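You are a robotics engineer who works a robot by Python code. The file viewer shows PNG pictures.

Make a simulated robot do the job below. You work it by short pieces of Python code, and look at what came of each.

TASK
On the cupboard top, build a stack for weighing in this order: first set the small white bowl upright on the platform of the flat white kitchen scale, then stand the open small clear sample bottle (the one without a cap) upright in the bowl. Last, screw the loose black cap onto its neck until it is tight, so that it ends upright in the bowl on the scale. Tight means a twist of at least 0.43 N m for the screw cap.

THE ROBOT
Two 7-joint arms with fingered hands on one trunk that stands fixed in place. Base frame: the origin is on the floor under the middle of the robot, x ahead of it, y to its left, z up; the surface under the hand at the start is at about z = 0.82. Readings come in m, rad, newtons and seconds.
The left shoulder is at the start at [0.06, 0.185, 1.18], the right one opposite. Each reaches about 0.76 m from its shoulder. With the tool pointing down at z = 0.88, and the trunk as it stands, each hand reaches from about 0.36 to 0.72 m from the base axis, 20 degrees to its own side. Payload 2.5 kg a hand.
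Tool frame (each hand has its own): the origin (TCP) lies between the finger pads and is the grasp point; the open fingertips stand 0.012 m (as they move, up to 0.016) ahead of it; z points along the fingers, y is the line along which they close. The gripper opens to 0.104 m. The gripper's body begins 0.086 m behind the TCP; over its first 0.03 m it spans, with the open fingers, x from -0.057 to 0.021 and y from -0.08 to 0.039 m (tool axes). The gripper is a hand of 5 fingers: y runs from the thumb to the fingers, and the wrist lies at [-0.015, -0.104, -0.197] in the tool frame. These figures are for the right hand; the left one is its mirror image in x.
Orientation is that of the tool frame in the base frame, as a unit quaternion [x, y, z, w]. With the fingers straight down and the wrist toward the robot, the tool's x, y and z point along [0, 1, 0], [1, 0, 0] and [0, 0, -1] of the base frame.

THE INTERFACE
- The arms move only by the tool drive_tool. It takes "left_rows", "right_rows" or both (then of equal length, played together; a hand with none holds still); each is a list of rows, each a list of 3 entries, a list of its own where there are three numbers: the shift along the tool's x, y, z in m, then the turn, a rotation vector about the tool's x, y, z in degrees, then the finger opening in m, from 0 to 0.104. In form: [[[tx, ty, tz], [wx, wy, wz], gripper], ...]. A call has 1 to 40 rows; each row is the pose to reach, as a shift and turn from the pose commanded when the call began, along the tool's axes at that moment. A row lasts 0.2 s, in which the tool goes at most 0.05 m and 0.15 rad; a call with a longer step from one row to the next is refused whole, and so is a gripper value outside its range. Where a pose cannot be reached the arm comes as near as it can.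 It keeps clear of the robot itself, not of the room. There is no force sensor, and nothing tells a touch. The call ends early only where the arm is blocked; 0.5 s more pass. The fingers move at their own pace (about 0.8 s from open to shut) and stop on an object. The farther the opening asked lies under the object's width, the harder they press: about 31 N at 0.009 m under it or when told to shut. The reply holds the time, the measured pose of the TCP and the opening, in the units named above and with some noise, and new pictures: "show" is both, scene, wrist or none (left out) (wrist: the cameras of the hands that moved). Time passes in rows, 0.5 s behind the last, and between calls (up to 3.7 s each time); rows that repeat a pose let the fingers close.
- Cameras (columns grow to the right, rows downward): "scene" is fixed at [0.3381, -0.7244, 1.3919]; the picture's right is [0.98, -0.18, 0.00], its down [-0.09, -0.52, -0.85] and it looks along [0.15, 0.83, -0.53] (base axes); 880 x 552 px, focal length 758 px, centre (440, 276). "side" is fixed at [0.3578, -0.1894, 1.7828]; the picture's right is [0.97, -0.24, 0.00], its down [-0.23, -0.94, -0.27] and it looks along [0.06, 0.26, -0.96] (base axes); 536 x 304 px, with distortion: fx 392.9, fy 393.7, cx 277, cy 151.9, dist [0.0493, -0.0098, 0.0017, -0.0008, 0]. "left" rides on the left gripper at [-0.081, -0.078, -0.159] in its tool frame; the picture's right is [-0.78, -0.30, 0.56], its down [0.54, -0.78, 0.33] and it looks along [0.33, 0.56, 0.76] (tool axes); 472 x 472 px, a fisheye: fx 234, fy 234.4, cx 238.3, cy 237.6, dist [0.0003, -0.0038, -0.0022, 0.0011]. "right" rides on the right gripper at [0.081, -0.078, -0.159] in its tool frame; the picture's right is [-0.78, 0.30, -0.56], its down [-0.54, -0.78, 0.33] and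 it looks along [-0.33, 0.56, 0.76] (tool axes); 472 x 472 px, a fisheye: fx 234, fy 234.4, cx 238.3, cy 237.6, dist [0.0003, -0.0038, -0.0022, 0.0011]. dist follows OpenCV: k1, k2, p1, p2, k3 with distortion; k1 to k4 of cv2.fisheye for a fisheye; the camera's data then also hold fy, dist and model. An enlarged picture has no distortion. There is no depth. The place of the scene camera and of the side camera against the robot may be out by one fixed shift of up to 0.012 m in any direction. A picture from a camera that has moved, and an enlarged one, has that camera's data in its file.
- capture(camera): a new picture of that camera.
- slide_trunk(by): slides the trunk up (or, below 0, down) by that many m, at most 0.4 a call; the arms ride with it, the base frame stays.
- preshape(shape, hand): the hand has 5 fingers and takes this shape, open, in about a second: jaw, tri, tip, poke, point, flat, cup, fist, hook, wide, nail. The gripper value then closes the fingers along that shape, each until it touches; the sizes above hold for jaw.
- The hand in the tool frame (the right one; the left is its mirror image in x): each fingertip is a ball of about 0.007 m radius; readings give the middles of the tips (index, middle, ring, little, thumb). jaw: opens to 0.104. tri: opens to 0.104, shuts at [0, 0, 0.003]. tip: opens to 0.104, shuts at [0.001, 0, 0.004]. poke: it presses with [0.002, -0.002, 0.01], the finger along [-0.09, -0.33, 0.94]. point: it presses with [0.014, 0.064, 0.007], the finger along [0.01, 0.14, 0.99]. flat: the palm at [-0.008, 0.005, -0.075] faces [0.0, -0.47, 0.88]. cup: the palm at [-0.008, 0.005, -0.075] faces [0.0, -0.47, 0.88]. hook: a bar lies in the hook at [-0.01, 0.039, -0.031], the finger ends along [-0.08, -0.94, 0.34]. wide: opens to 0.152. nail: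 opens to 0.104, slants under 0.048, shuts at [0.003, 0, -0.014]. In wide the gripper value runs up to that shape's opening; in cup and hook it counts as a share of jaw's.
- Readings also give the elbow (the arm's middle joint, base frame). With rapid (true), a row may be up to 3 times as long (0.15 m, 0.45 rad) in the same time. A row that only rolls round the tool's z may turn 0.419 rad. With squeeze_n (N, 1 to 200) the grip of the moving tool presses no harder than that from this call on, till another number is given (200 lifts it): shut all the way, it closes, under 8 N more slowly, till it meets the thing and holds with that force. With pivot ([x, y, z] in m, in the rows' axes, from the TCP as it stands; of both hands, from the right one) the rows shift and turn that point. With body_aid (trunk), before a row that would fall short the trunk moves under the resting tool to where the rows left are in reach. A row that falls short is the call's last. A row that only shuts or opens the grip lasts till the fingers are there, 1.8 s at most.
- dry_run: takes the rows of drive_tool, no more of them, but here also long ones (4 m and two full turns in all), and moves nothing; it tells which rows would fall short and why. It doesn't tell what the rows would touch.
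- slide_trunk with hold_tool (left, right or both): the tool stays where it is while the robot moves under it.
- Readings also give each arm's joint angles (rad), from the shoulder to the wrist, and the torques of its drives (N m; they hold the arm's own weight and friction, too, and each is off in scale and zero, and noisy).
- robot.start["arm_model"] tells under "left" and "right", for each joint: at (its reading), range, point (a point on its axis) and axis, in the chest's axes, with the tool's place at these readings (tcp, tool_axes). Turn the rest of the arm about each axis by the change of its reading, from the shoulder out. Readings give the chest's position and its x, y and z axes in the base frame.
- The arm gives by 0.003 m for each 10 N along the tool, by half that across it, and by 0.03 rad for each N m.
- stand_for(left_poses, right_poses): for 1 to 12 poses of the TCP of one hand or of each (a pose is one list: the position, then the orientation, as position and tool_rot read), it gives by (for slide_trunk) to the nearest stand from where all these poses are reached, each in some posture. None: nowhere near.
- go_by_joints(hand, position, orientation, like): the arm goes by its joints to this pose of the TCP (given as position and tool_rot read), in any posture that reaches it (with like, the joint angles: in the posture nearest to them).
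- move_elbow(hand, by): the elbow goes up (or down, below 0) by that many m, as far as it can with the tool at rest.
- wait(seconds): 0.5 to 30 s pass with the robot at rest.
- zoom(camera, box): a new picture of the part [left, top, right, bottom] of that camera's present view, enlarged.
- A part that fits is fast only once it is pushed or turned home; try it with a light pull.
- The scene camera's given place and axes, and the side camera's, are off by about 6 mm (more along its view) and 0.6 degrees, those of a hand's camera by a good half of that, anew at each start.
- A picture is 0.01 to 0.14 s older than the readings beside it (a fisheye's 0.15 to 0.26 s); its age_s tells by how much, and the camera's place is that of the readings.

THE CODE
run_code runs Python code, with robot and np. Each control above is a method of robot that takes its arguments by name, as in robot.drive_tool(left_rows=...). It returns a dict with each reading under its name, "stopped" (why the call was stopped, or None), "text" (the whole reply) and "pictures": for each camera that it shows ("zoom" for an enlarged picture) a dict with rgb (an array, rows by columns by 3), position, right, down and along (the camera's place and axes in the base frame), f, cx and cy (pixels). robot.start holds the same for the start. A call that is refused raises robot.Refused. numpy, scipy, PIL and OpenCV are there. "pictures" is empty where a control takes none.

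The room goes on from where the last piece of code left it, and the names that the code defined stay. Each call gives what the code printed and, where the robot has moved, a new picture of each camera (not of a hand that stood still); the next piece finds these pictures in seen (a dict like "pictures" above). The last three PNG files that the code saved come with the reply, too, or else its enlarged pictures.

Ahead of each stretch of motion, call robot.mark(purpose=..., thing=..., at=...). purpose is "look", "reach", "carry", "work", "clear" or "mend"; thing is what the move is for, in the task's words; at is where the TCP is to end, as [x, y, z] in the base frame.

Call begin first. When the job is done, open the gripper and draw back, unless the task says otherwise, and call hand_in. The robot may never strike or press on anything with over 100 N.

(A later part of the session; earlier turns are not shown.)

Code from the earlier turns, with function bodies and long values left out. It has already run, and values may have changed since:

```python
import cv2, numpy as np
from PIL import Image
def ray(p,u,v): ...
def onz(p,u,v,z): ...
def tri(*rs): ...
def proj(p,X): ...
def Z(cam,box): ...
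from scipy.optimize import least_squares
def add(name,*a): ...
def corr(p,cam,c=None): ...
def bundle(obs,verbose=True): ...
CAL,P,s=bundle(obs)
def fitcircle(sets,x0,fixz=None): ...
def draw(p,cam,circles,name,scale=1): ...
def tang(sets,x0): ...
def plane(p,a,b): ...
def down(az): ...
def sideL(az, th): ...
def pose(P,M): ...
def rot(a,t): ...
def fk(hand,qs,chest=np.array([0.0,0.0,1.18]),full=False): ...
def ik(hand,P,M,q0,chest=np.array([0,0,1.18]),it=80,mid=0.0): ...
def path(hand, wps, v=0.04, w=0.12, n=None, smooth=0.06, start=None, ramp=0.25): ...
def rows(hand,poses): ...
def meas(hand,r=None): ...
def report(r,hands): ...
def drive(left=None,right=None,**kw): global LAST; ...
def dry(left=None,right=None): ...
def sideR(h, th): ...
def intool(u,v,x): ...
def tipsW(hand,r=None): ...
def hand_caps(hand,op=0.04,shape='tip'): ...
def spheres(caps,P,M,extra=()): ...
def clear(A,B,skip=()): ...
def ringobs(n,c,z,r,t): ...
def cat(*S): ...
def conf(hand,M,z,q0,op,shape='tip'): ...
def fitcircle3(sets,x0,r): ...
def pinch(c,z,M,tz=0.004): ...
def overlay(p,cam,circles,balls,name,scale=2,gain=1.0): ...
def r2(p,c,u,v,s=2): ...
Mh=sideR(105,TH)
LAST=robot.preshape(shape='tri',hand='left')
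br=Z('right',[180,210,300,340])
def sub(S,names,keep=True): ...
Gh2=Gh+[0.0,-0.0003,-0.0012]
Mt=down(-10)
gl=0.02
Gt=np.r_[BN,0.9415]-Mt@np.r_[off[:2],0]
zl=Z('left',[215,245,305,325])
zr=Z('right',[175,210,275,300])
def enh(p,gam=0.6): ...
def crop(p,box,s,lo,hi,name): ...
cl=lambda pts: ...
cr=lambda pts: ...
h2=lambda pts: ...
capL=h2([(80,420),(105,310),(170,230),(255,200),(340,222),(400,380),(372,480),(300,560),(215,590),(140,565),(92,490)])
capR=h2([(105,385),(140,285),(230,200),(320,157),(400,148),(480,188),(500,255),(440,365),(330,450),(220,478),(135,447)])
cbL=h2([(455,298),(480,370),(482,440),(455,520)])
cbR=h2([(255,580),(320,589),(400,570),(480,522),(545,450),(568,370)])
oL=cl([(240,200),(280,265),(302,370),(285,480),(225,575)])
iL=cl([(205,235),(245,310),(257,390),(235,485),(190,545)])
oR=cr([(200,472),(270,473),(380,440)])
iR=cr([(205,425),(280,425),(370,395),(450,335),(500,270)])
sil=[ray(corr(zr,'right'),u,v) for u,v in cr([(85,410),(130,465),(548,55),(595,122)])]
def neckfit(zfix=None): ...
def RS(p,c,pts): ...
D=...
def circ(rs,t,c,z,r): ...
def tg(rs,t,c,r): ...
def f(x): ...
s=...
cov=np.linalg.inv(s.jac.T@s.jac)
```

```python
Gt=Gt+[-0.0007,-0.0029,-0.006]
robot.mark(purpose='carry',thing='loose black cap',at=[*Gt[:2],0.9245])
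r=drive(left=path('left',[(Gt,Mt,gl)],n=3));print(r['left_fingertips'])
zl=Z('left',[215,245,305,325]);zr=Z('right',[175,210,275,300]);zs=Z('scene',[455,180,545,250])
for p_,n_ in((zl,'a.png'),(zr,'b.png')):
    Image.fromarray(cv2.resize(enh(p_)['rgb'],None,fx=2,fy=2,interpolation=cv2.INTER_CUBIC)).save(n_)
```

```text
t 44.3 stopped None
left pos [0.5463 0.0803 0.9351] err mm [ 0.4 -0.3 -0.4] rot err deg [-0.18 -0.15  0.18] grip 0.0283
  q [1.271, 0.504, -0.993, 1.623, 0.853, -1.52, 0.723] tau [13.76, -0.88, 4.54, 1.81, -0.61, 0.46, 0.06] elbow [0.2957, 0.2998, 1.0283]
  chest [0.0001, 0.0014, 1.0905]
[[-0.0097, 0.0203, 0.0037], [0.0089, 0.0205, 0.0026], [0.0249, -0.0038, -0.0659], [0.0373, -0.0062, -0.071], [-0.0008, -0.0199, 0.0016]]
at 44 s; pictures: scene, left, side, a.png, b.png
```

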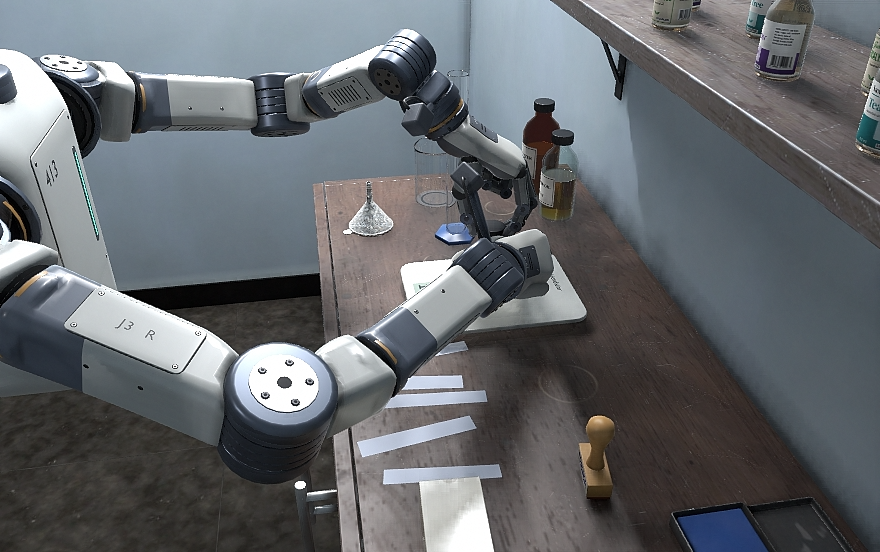

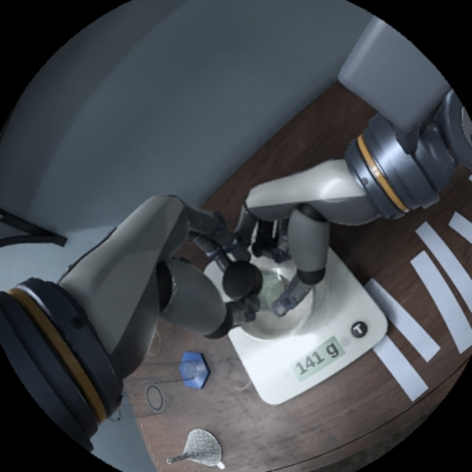

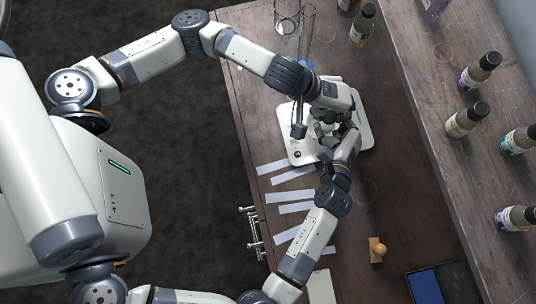

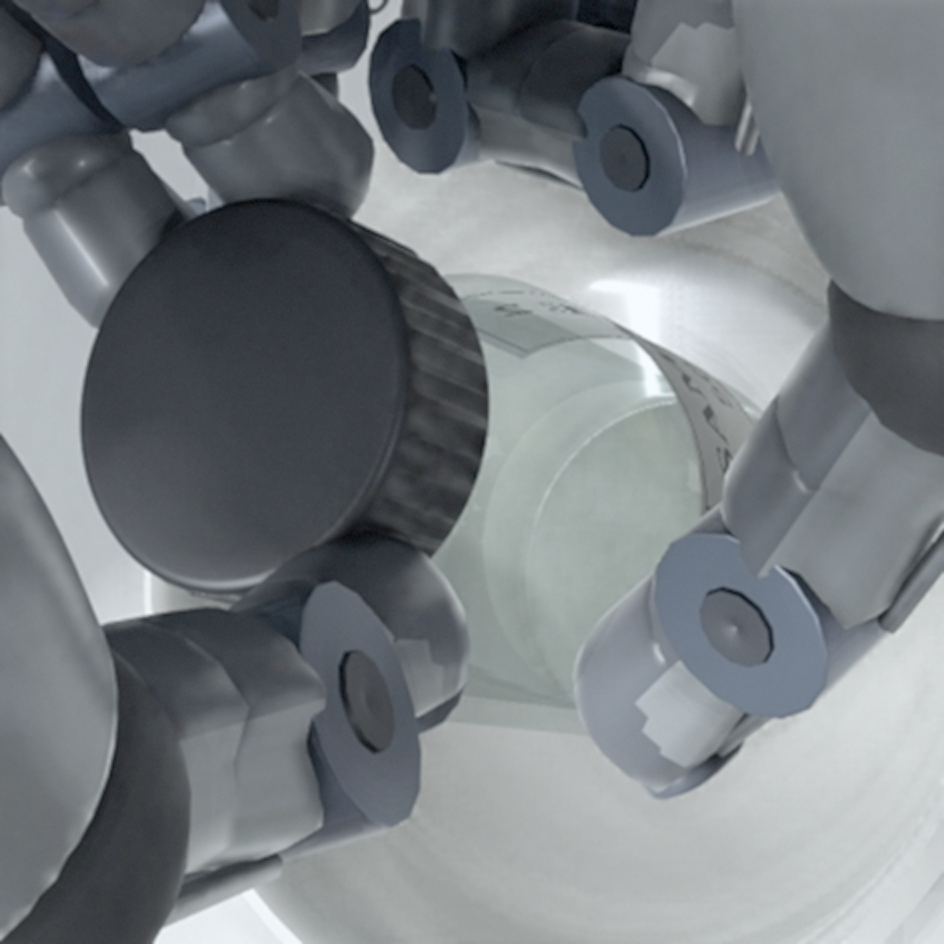

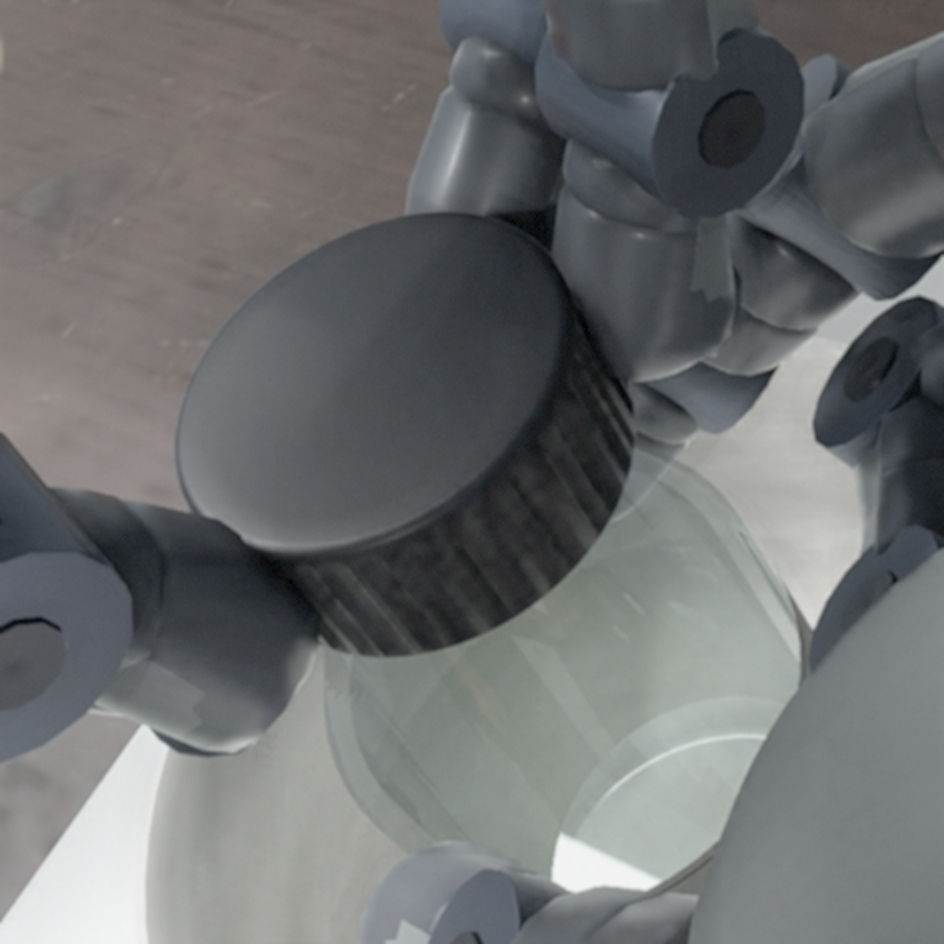

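```python
report(LAST,['right']);print(LAST['right_fingertips']);print(tipsW('right').round(4))
zl2=Z('left',[220,225,350,385]);zr2=Z('right',[180,210,300,340]);zsd=Z('side',[285,95,365,155])
Image.fromarray(cv2.resize(enh(zl2,0.8)['rgb'],None,fx=2,fy=2,interpolation=cv2.INTER_CUBIC)).save('a.png')
Image.fromarray(np.concatenate([cv2.resize(enh(x,0.8)['rgb'],None,fx=1.6,fy=1.6,interpolation=cv2.INTER_CUBIC) for x in (br,zr2)],1)).save('b.png')
Image.fromarray(cv2.resize(enh(zsd,0.8)['rgb'],None,fx=2.5,fy=2.5,interpolation=cv2.INTER_CUBIC)).save('c.png')
```

```text
t 44.3 stopped None
right pos [0.5467 0.0817 0.8928] err mm [-1.   1.4 -0.6] rot err deg [-0.13  0.17 -0.01] grip 0.0314
  q [1.169, 0.443, -1.286, 1.279, -1.37, 0.539, -2.59] tau [14.8, -0.51, 7.64, 2.0, 0.29, -1.11, -0.09] elbow [0.2952, -0.2821, 0.9992]
  chest [0.0001, 0.0014, 1.0905]
[[0.0006, 0.0232, 0.0039], [-0.0084, -0.0021, -0.0582], [-0.0243, -0.0045, -0.0666], [-0.0371, -0.0051, -0.0694], [0.0041, -0.0258, 0.0032]]
[[0.5682 0.0912 0.8911]
 [0.5585 0.0296 0.9175]
 [0.5603 0.0138 0.9088]
 [0.5621 0.0047 0.8996]
 [0.5205 0.0798 0.8946]]
at 44 s; pictures: a.png, b.png, c.png
```

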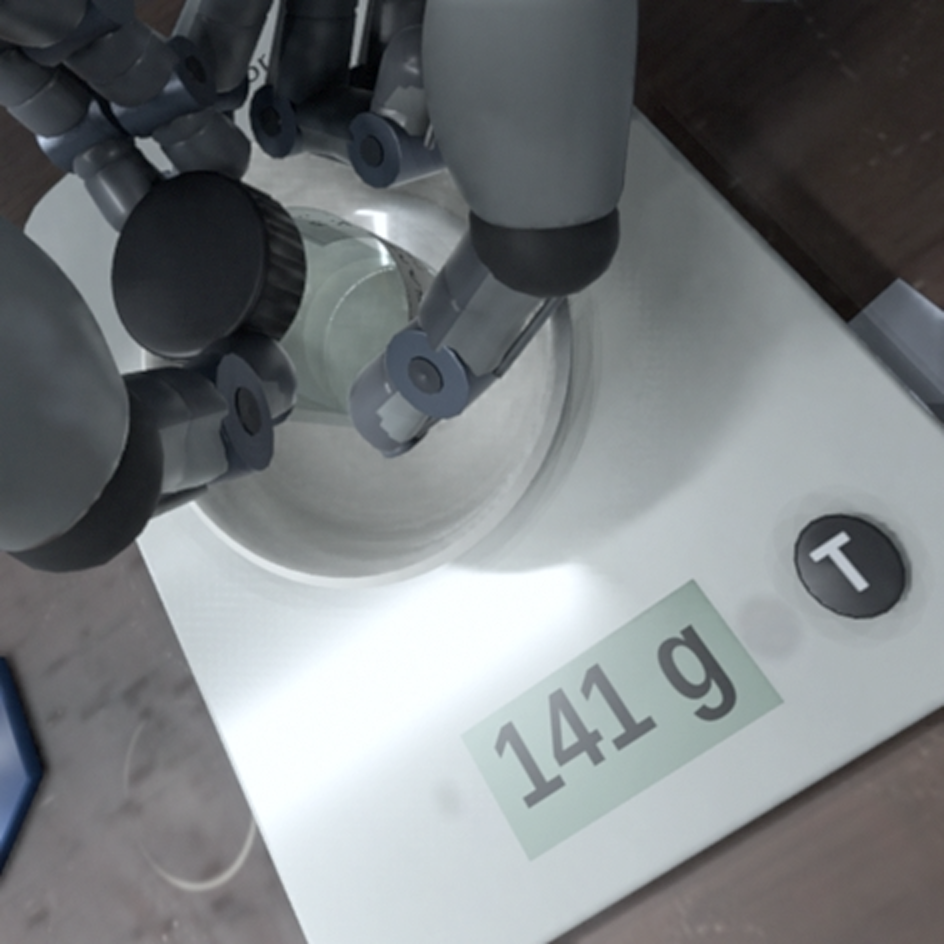

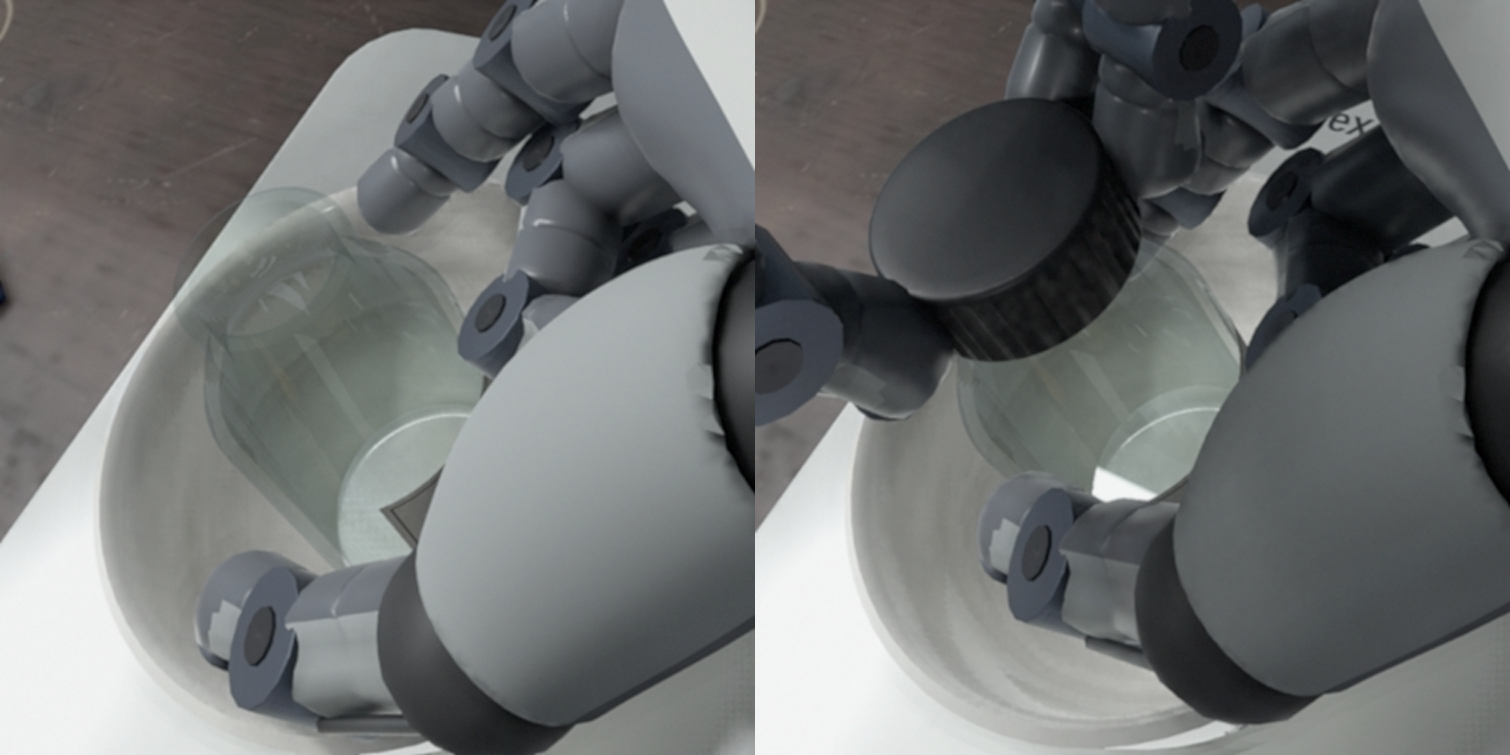

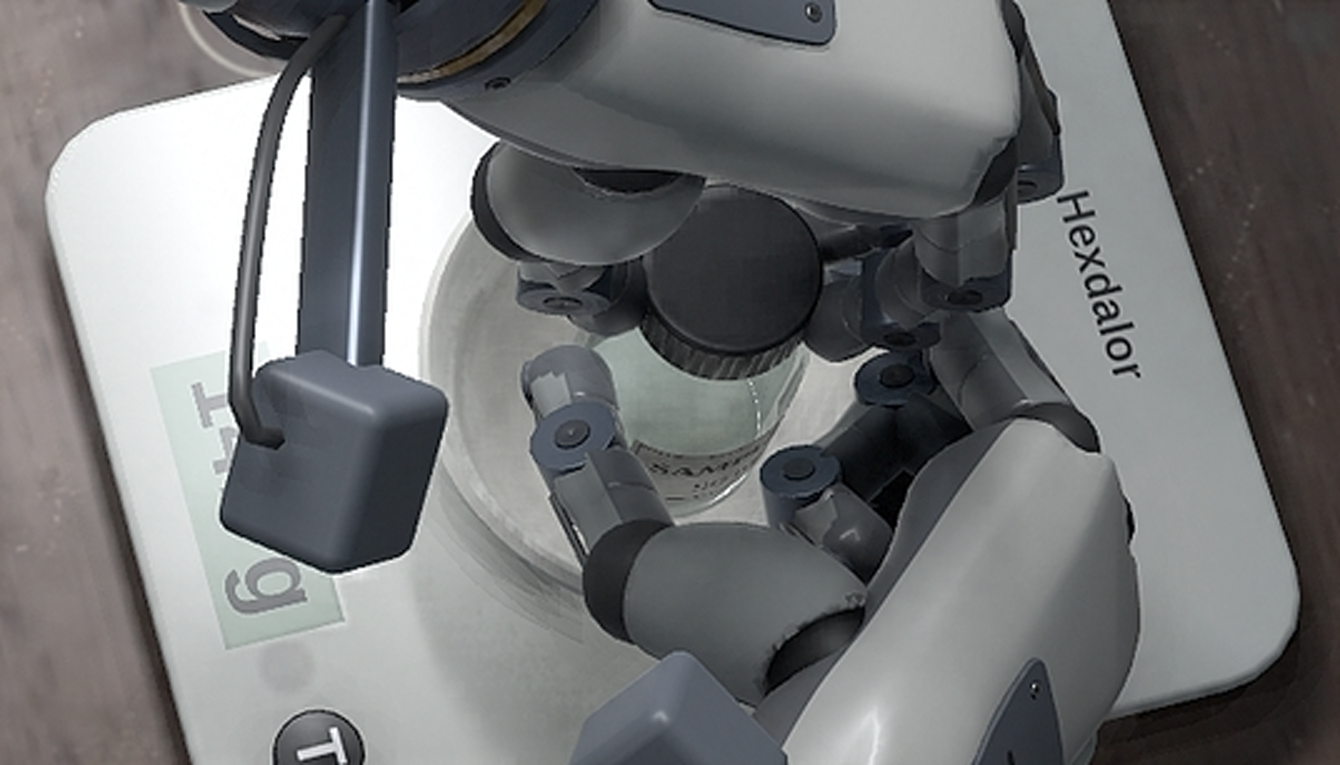

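```python
def fitall(zl,zr,capL,capR,cbL,cbR,bL,bR,shL,shR,zc0):
    D={k:RS(p,c,h2(v)) for k,p,c,v in [('capL',zl,'left',capL),('capR',zr,'right',capR),('cbL',zl,'left',cbL),('cbR',zr,'right',cbR),('bL',zl,'left',bL),('bR',zr,'right',bR),('shL',zl,'left',shL),('shR',zr,'right',shR)]}
    def f(x):
        c=x[0:2];zc_=x[2];b=x[3:5];zs_=x[5];t=x[6:9];z0=np.zeros(3)
        r=circ(D['capL'],z0,c,zc_,0.016)+circ(D['capR'],t,c,zc_,0.016)+circ(D['cbL'],z0,c,zc_-0.0133,0.0166)+circ(D['cbR'],t,c,zc_-0.0133,0.0166)
        r+=tg(D['bR'],t,b,0.021)+tg(D['bL'],z0,b,0.021)+circ(D['shL'],z0,b,zs_,0.021)+circ(D['shR'],t,b,zs_,0.021)
        return np.array(list(np.array(r)/0.0003)+[(zc_-zc0)/0.001]+list((t-[-0.0022,-0.0005,-0.0015])/0.0015))
    s=least_squares(f,[0.547,0.082,zc0,0.547,0.082,0.9,0,0,0],x_scale=0.001)
    print('cap',s.x[:3].round(4),'body',s.x[3:6].round(4),'t',s.x[6:].round(4),'cost',round(s.cost,1));print('body-cap',(s.x[3:6]-s.x[:3]).round(4),'sd',np.sqrt(np.diag(np.linalg.inv(s.jac.T@s.jac)))[:6].round(4));print(s.fun.round(1))
fitall(zl,zr,[(82,420),(107,310),(170,232),(260,198),(345,222),(406,380),(378,480),(302,560),(215,590),(140,565),(94,490)],
 [(177,450),(210,345),(300,262),(380,222),(460,212),(540,245),(568,320),(510,440),(400,527),(290,556),(210,520)],
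 [(458,295),(484,360),(487,430),(460,515)],[(335,650),(390,657),(470,637),(550,590),(610,515),(634,440)],
 [(620,325),(740,400),(480,725),(570,733)],[(385,828),(410,848),(770,560),(805,625)],[(445,276),(475,274),(520,280)],[(325,690),(332,745),(355,795),(680,462),(725,495)],0.9375)
print('speck check')
q=corr(zl2,'left')
for n,u,v in(('dA',530,858),('dB',463,733),('dC',694,580),('dD',783,703)):
    print(n,(onz(q,(u+.5)/2-.5,(v+.5)/2-.5,0.8383)-P[n]).round(4))
```

```text
cap [0.5454 0.0803 0.9373] body [0.5455 0.0832 0.8971] t [-0.0032 -0.0003 -0.003 ] cost 22.9
body-cap [ 0.0001  0.0029 -0.0402] sd [0.0003 0.0002 0.0005 0.0003 0.0003 0.0006]
[-0.4 -0.   0.2  0.4  1.5  0.9  0.7 -0.4  0.9  1.6 -0.2  0.2  0.1 -1.8
 -0.5  0.3  1.1  0.9 -1.9 -1.2  0.7 -0.4 -0.3 -0.5 -0.4 -0.2  0.2  0.3
 -0.4  0.1 -0.3 -0.1  0.8 -0.5  1.1  0.7  1.4 -3.4  0.1 -2.5 -0.4 -0.2
  0.5  0.4  0.2  0.8 -0.5 -0.2 -0.2 -0.7  0.1 -1. ]
speck check
dA [-0.0018 -0.0023  0.0002]
dB [-0.0024 -0.0025  0.    ]
dC [-0.0023 -0.0011 -0.0005]
dD [-0.0022 -0.0013 -0.0004]
at 44 s; pictures: none, as the robot has not moved
```

```python
import glob,os
fs=sorted(glob.glob('*.png'));print(fs[-32:])
```

```text
['a.png', 'b.png', 'c.png']
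at 44 s; pictures: none, as the robot has not moved
```

```python
zlA,zrA=zl,zr
LAST=robot.wait(seconds=0.5);report(LAST,['left','right']);print(LAST['right_fingertips'],LAST['left_fingertips'])
zl=Z('left',[215,245,305,325]);zr=Z('right',[175,210,275,300]);zl2=Z('left',[220,225,350,385])
def pair(a,b,name,s=1.6,gam=0.6): Image.fromarray(np.concatenate([cv2.resize(enh(x,gam)['rgb'],None,fx=s,fy=s,interpolation=cv2.INTER_CUBIC) for x in (a,b)],1)).save(name)
pair(zlA,zl,'a.png');pair(zrA,zr,'b.png');Image.fromarray(zl2['rgb']).save('c.png')
```

```text
t 44.8 stopped None
left pos [0.5462 0.0802 0.9353] err mm [ 0.3 -0.4 -0.2] rot err deg [-0.18 -0.15  0.18] grip 0.0287
  q [1.271, 0.504, -0.991, 1.623, 0.853, -1.522, 0.723] tau [14.41, -0.8, 4.39, 1.77, -0.54, 0.52, 0.01] elbow [0.2957, 0.2998, 1.0283]
right pos [0.5466 0.0817 0.8929] err mm [-1.1  1.4 -0.5] rot err deg [-0.13  0.17 -0.01] grip 0.0314
  q [1.168, 0.443, -1.285, 1.279, -1.37, 0.539, -2.592] tau [14.5, -0.27, 7.33, 2.21, 0.27, -1.02, -0.06] elbow [0.2936, -0.284, 0.9996]
  chest [0.0001, 0.0014, 1.0905]
[[-0.0004, 0.0241, 0.004], [-0.0084, -0.0021, -0.0582], [-0.0243, -0.0045, -0.0666], [-0.0371, -0.0051, -0.0694], [0.0053, -0.0247, 0.0027]] [[-0.0097, 0.0203, 0.0037], [0.0089, 0.0205, 0.0026], [0.0249, -0.0038, -0.0659], [0.0373, -0.0062, -0.071], [-0.0008, -0.0199, 0.0016]]
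at 45 s; pictures: scene, side, a.png, b.png, c.png
```

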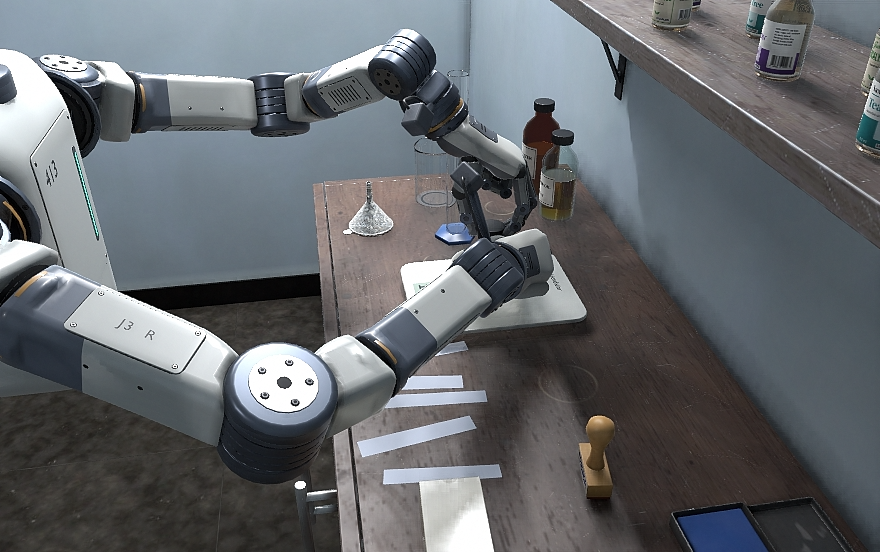

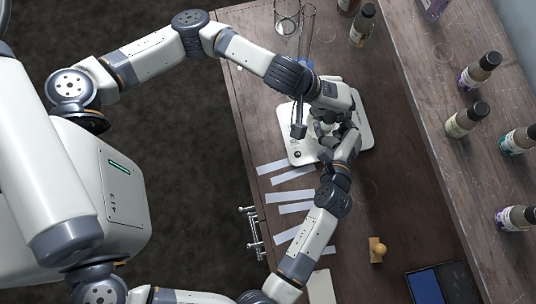

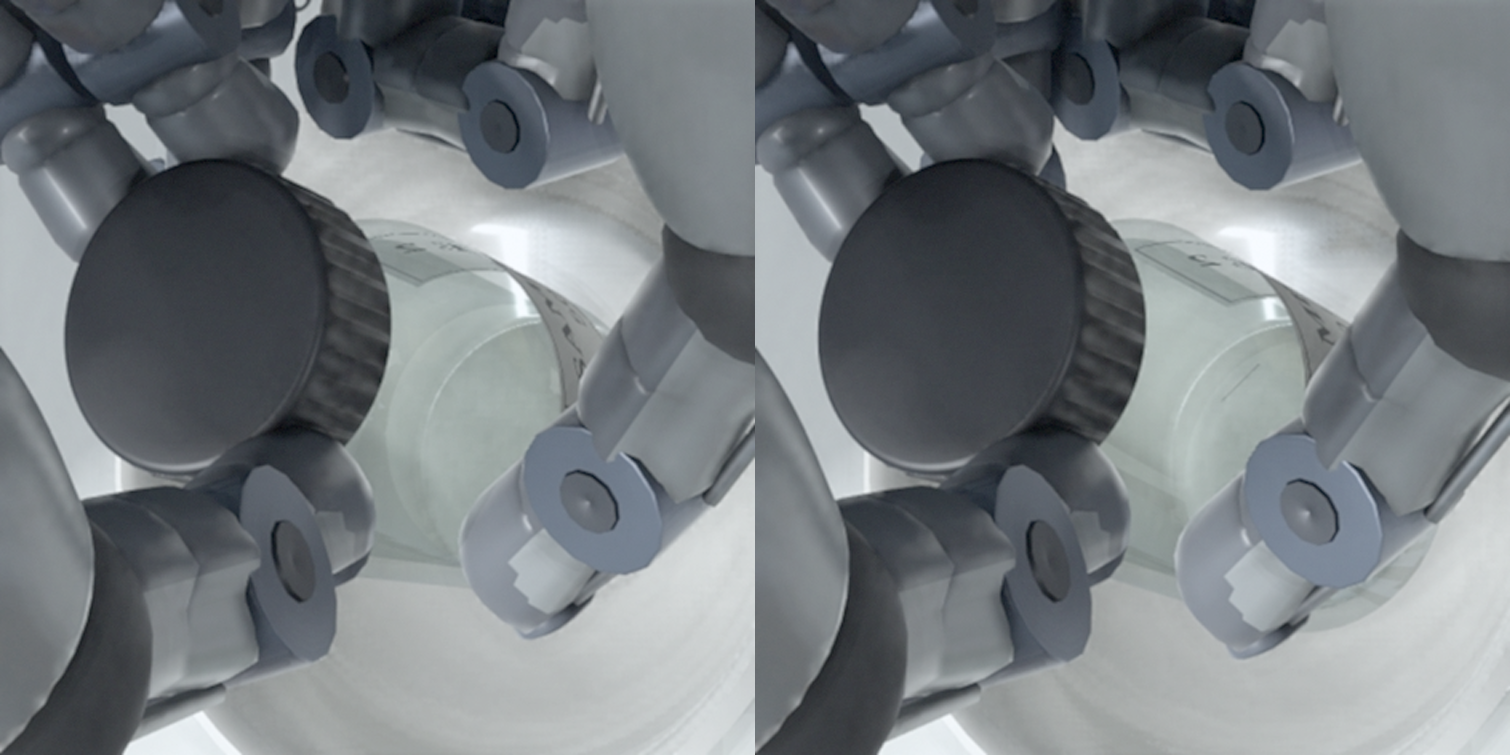

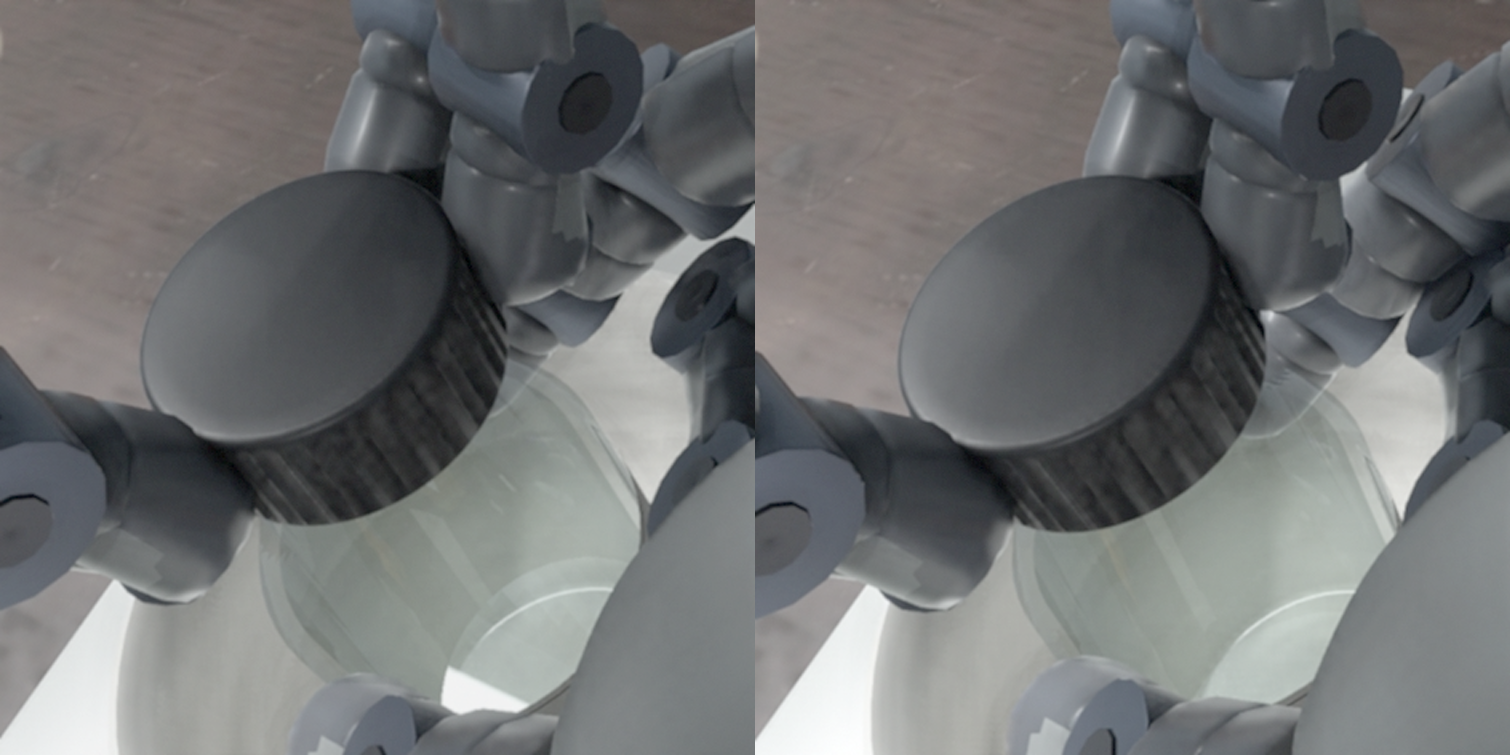

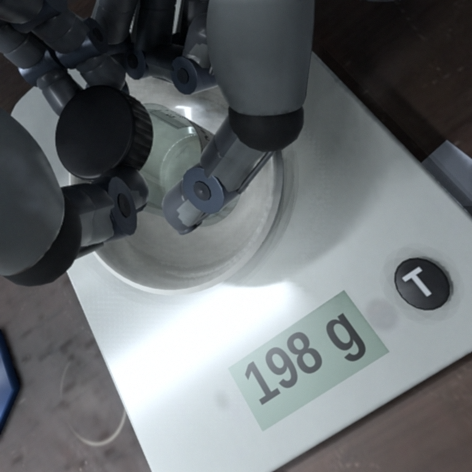

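```python
robot.mark(purpose='mend',thing='open small clear sample bottle',at=Gh2.tolist())
zlA,zrA=zl,zr
r=drive(right=[(Gh2,Mh,0.026)]*3,squeeze_n=10);print(r['right_fingertips'])
zl=Z('left',[215,245,305,325]);zr=Z('right',[175,210,275,300]);zl2=Z('left',[220,225,350,385])
pair(zlA,zl,'a.png');pair(zrA,zr,'b.png');Image.fromarray(zl2['rgb']).save('c.png')
```

```text
t 45.8 stopped None
right pos [0.5466 0.0817 0.8932] err mm [-1.1  1.4 -0.2] rot err deg [-0.13  0.17 -0.01] grip 0.0342
  q [1.169, 0.443, -1.285, 1.279, -1.37, 0.539, -2.592] tau [14.08, -0.35, 6.8, 1.7, 0.15, -0.91, -0.09] elbow [0.2936, -0.284, 0.9996]
  chest [-0.0, 0.0014, 1.0905]
[[-0.0004, 0.0241, 0.004], [-0.0084, -0.0021, -0.0582], [-0.0243, -0.0045, -0.0666], [-0.0371, -0.0051, -0.0694], [0.0, -0.0264, 0.0029]]
at 46 s; pictures: scene, side, a.png, b.png, c.png
```

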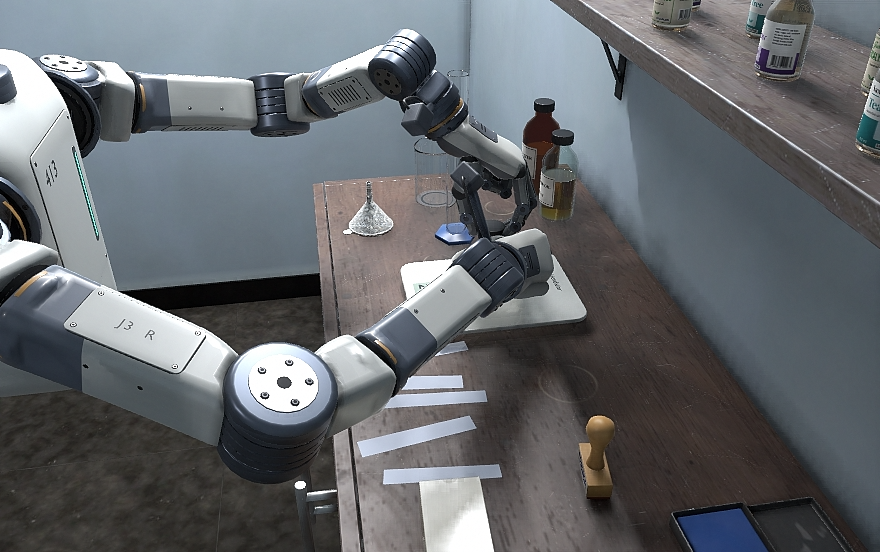

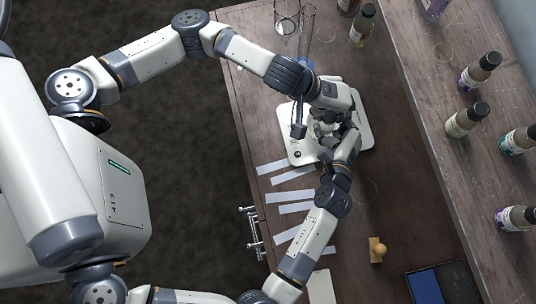

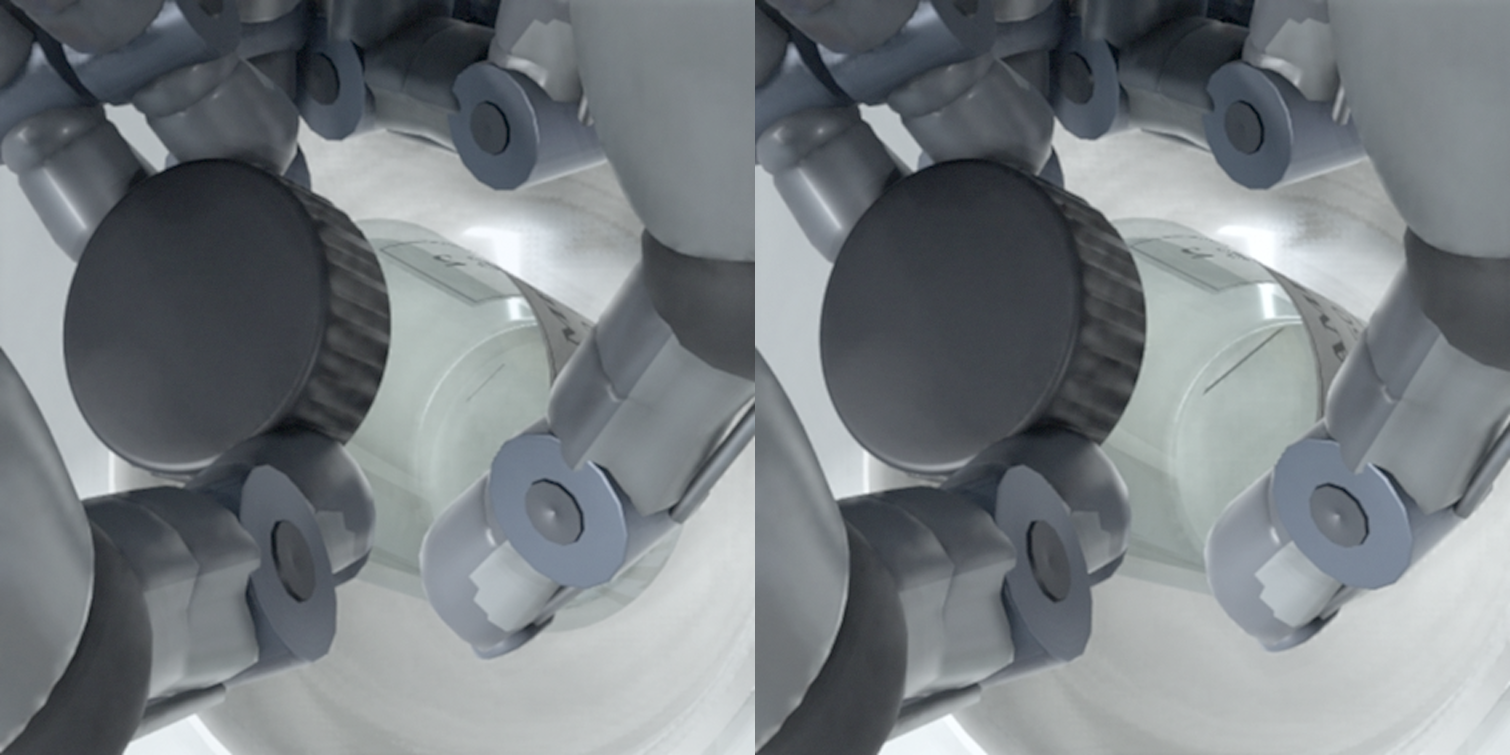

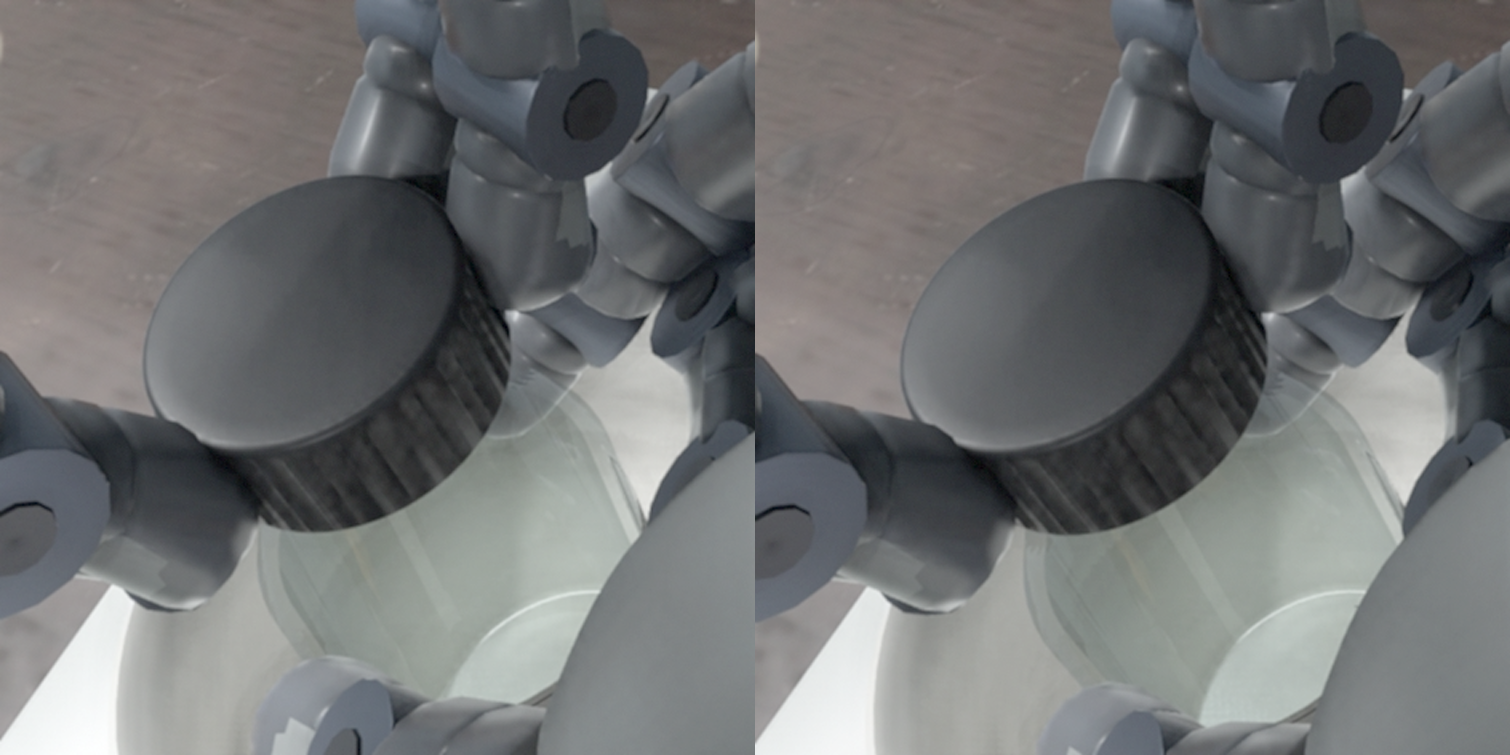

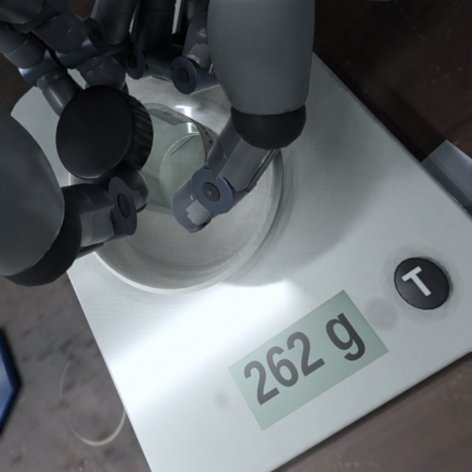

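```python
Image.fromarray(cv2.resize(enh(zl)['rgb'],None,fx=2,fy=2,interpolation=cv2.INTER_CUBIC)).save('a.png')
Image.fromarray(cv2.resize(enh(zr)['rgb'],None,fx=2,fy=2,interpolation=cv2.INTER_CUBIC)).save('b.png')
zsd=Z('side',[305,104,355,144]);Image.fromarray(cv2.resize(enh(zsd,0.7)['rgb'],None,fx=2.5,fy=2.5,interpolation=cv2.INTER_CUBIC)).save('c.png')
```

```text
at 46 s; pictures: a.png, b.png, c.png
```

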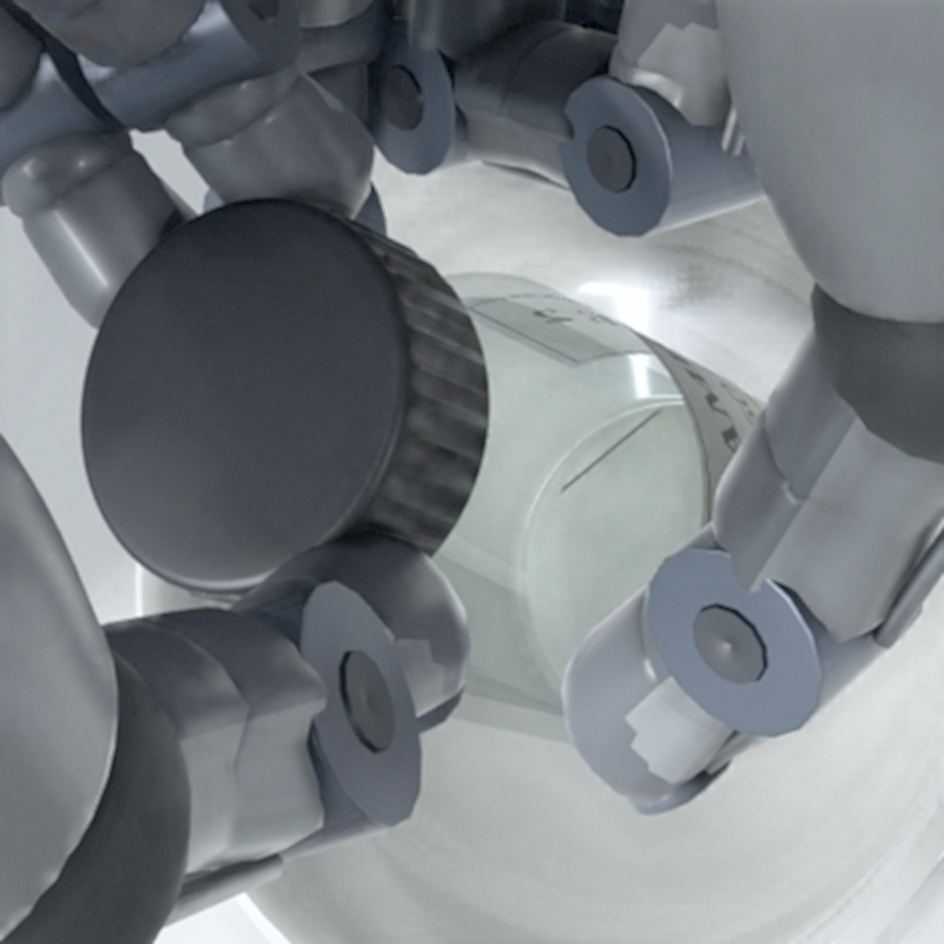

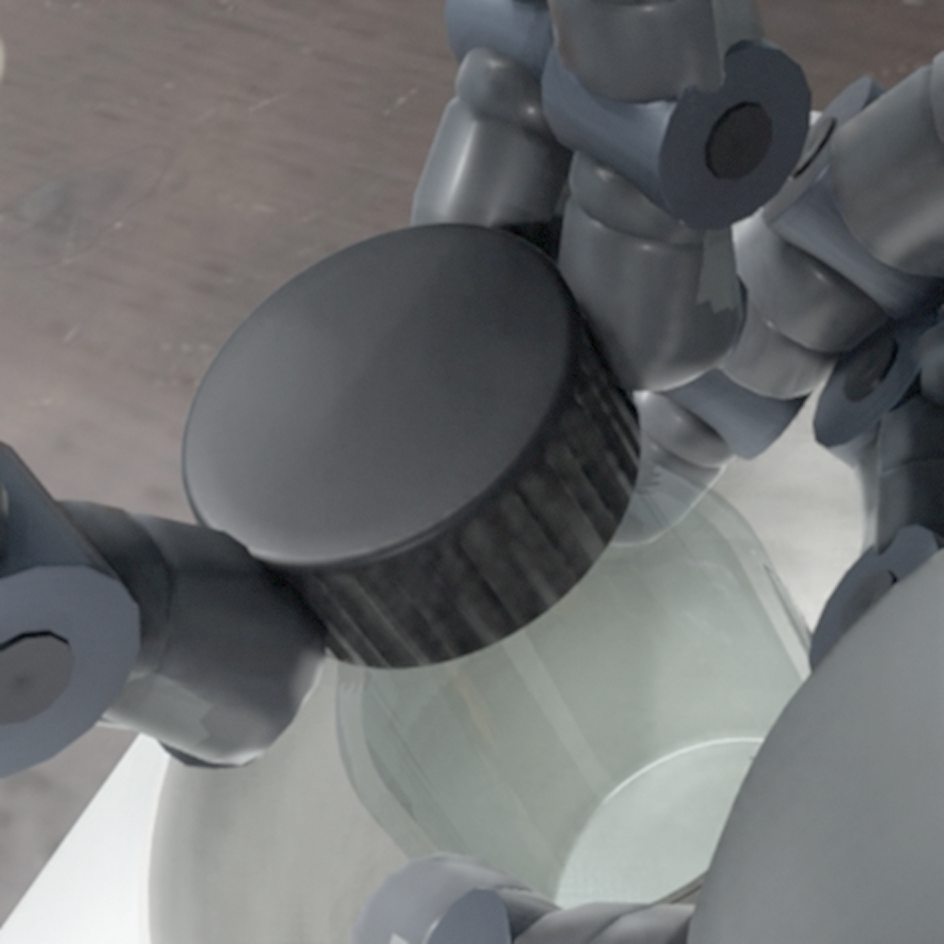

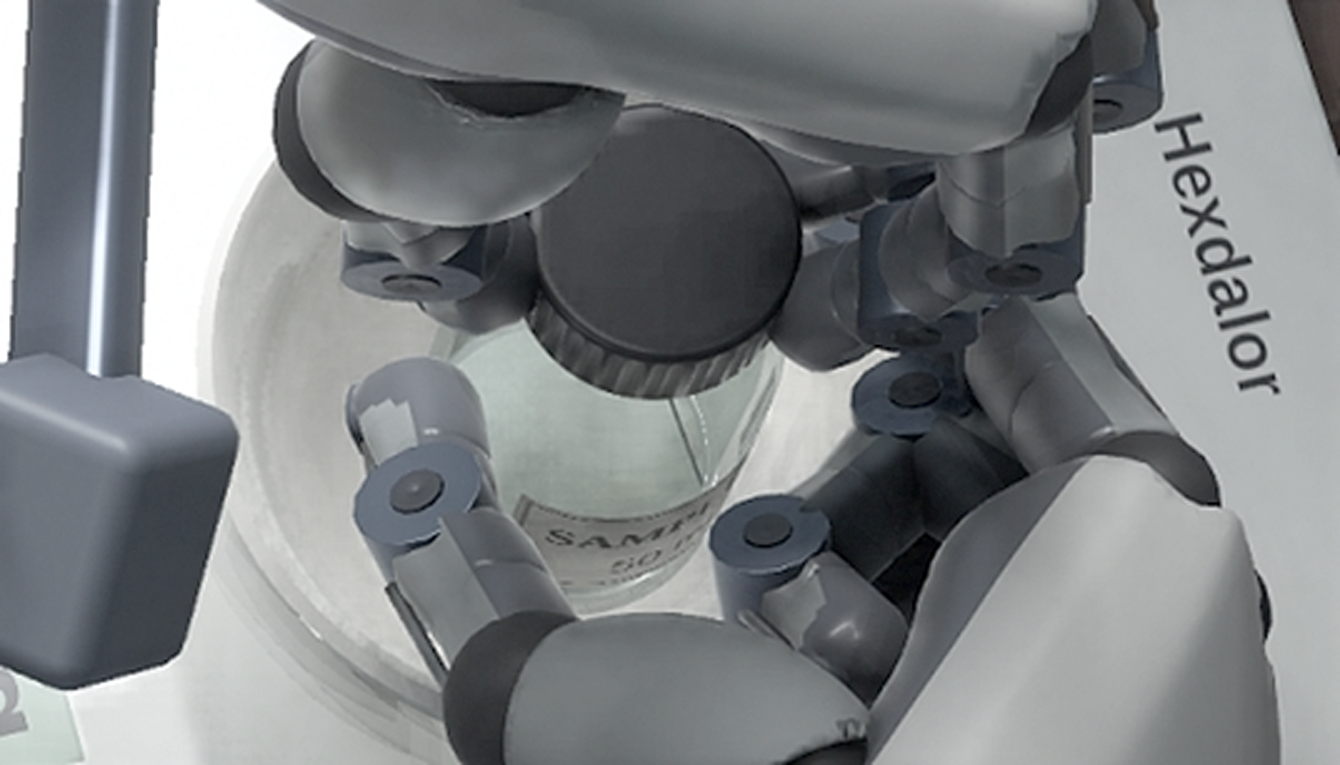

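```python
o_old=D['capR'][0][0];t_old=s.x[11:14];neck=s.x[3:6].copy()
capR2=h2([(183,462),(217,355),(305,273),(385,234),(468,224),(547,257),(575,330),(517,450),(405,538),(295,567),(215,530)]);cbR2=h2([(340,660),(395,668),(476,648),(556,601),(617,525),(641,450)])
rs=[(o_old,d) for o,d in RS(zr,'right',capR2)];rb=[(o_old,d) for o,d in RS(zr,'right',cbR2)]
for zz in (0.936,0.9372,0.9385):
    s2=least_squares(lambda x:np.array(circ(rs,t_old,x,zz,0.016)+circ(rb,t_old,x,zz-0.0133,0.0166))*1000,[0.546,0.082],x_scale=0.001);print(zz,s2.x.round(4),'neck-cap',(neck[:2]-s2.x).round(4),round(s2.cost,2))
fitall(zl,zr,[(82,420),(107,310),(170,232),(260,198),(345,222),(406,380),(378,480),(302,560),(215,590),(140,565),(94,490)],
 [(183,462),(217,355),(305,273),(385,234),(468,224),(547,257),(575,330),(517,450),(405,538),(295,567),(215,530)],
 [(458,295),(484,360),(487,430),(460,515)],[(340,660),(395,668),(476,648),(556,601),(617,525),(641,450)],
 [(640,333),(750,398),(480,722),(565,742)],[(395,835),(415,853),(770,562),(808,630)],[(445,277),(485,271),(520,276)],[(336,710),(345,770),(365,808),(715,490),(745,518)],0.9372)
```

```text
0.936 [0.5471 0.0816] neck-cap [-0.0006  0.0001] 1.47
0.9372 [0.5465 0.0805] neck-cap [-0.0001  0.0011] 0.75
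0.9385 [0.546  0.0794] neck-cap [0.0005 0.0023] 0.69
cap [0.545  0.0802 0.9378] body [0.545  0.0827 0.8973] t [-0.0034 -0.0001 -0.0018] cost 16.7
body-cap [ 0.      0.0025 -0.0404] sd [0.0003 0.0002 0.0005 0.0003 0.0003 0.0006]
[-0.5 -0.1  0.2  0.4  1.5  0.8  0.5 -0.6  0.7  1.4 -0.4  0.6  0.2 -1.5
 -0.8  0.   1.1  1.1 -2.2 -1.5  0.8 -0.1 -0.4 -0.7 -0.6 -0.5  0.4  0.5
 -0.3  0.2 -0.1  0.2 -0.2 -0.9  0.3  0.3  1.1 -2.  -0.5  1.  -0.8  0.6
  1.  -0.2  0.5  0.9 -0.3  0.4  0.6 -0.8  0.3 -0.2]
at 46 s; pictures: none, as the robot has not moved
```

```python
def look(tag=''):
    global zl,zr,zl2,zlA,zrA
    zlA,zrA=zl,zr
    zl=Z('left',[215,245,305,325]);zr=Z('right',[175,210,275,300]);zl2=Z('right',[165,225,325,415])
    pair(zlA,zl,'a.png');pair(zrA,zr,'b.png');Image.fromarray(enh(zl2,0.8)['rgb']).save('c.png')
    print('L tips',LAST['left_fingertips'][0],LAST['left_fingertips'][1],LAST['left_fingertips'][4],'R tips',LAST['right_fingertips'][0],LAST['right_fingertips'][4],LAST['right_gripper_width'])
G1=Gt+[0,0.0014,0];Gt=G1+[0,0,-0.005]
robot.mark(purpose='carry',thing='loose black cap',at=[*Gt[:2],0.9245])
r=drive(left=[(G1,Mt,gl),(G1+[0,0,-0.002],Mt,gl),(G1+[0,0,-0.004],Mt,gl),(Gt,Mt,gl)]);look()
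```

```text
t 46.9 stopped None
left pos [0.5453 0.0801 0.9329] err mm [-0.6 -1.9  2.4] rot err deg [-0.28 -0.38  0.02] grip 0.0285
  q [1.258, 0.511, -0.993, 1.632, 0.848, -1.513, 0.724] tau [11.92, -0.26, 3.58, 1.13, -0.4, 0.22, -0.01] elbow [0.2952, 0.3045, 1.026]
  chest [-0.0002, 0.0013, 1.0905]
L tips [-0.0097, 0.0203, 0.0037] [0.0089, 0.0205, 0.0026] [-0.0005, -0.0209, 0.0025] R tips [-0.0004, 0.0241, 0.004] [0.0, -0.0264, 0.0029] 0.034
at 47 s; pictures: scene, left, side, a.png, b.png, c.png
```

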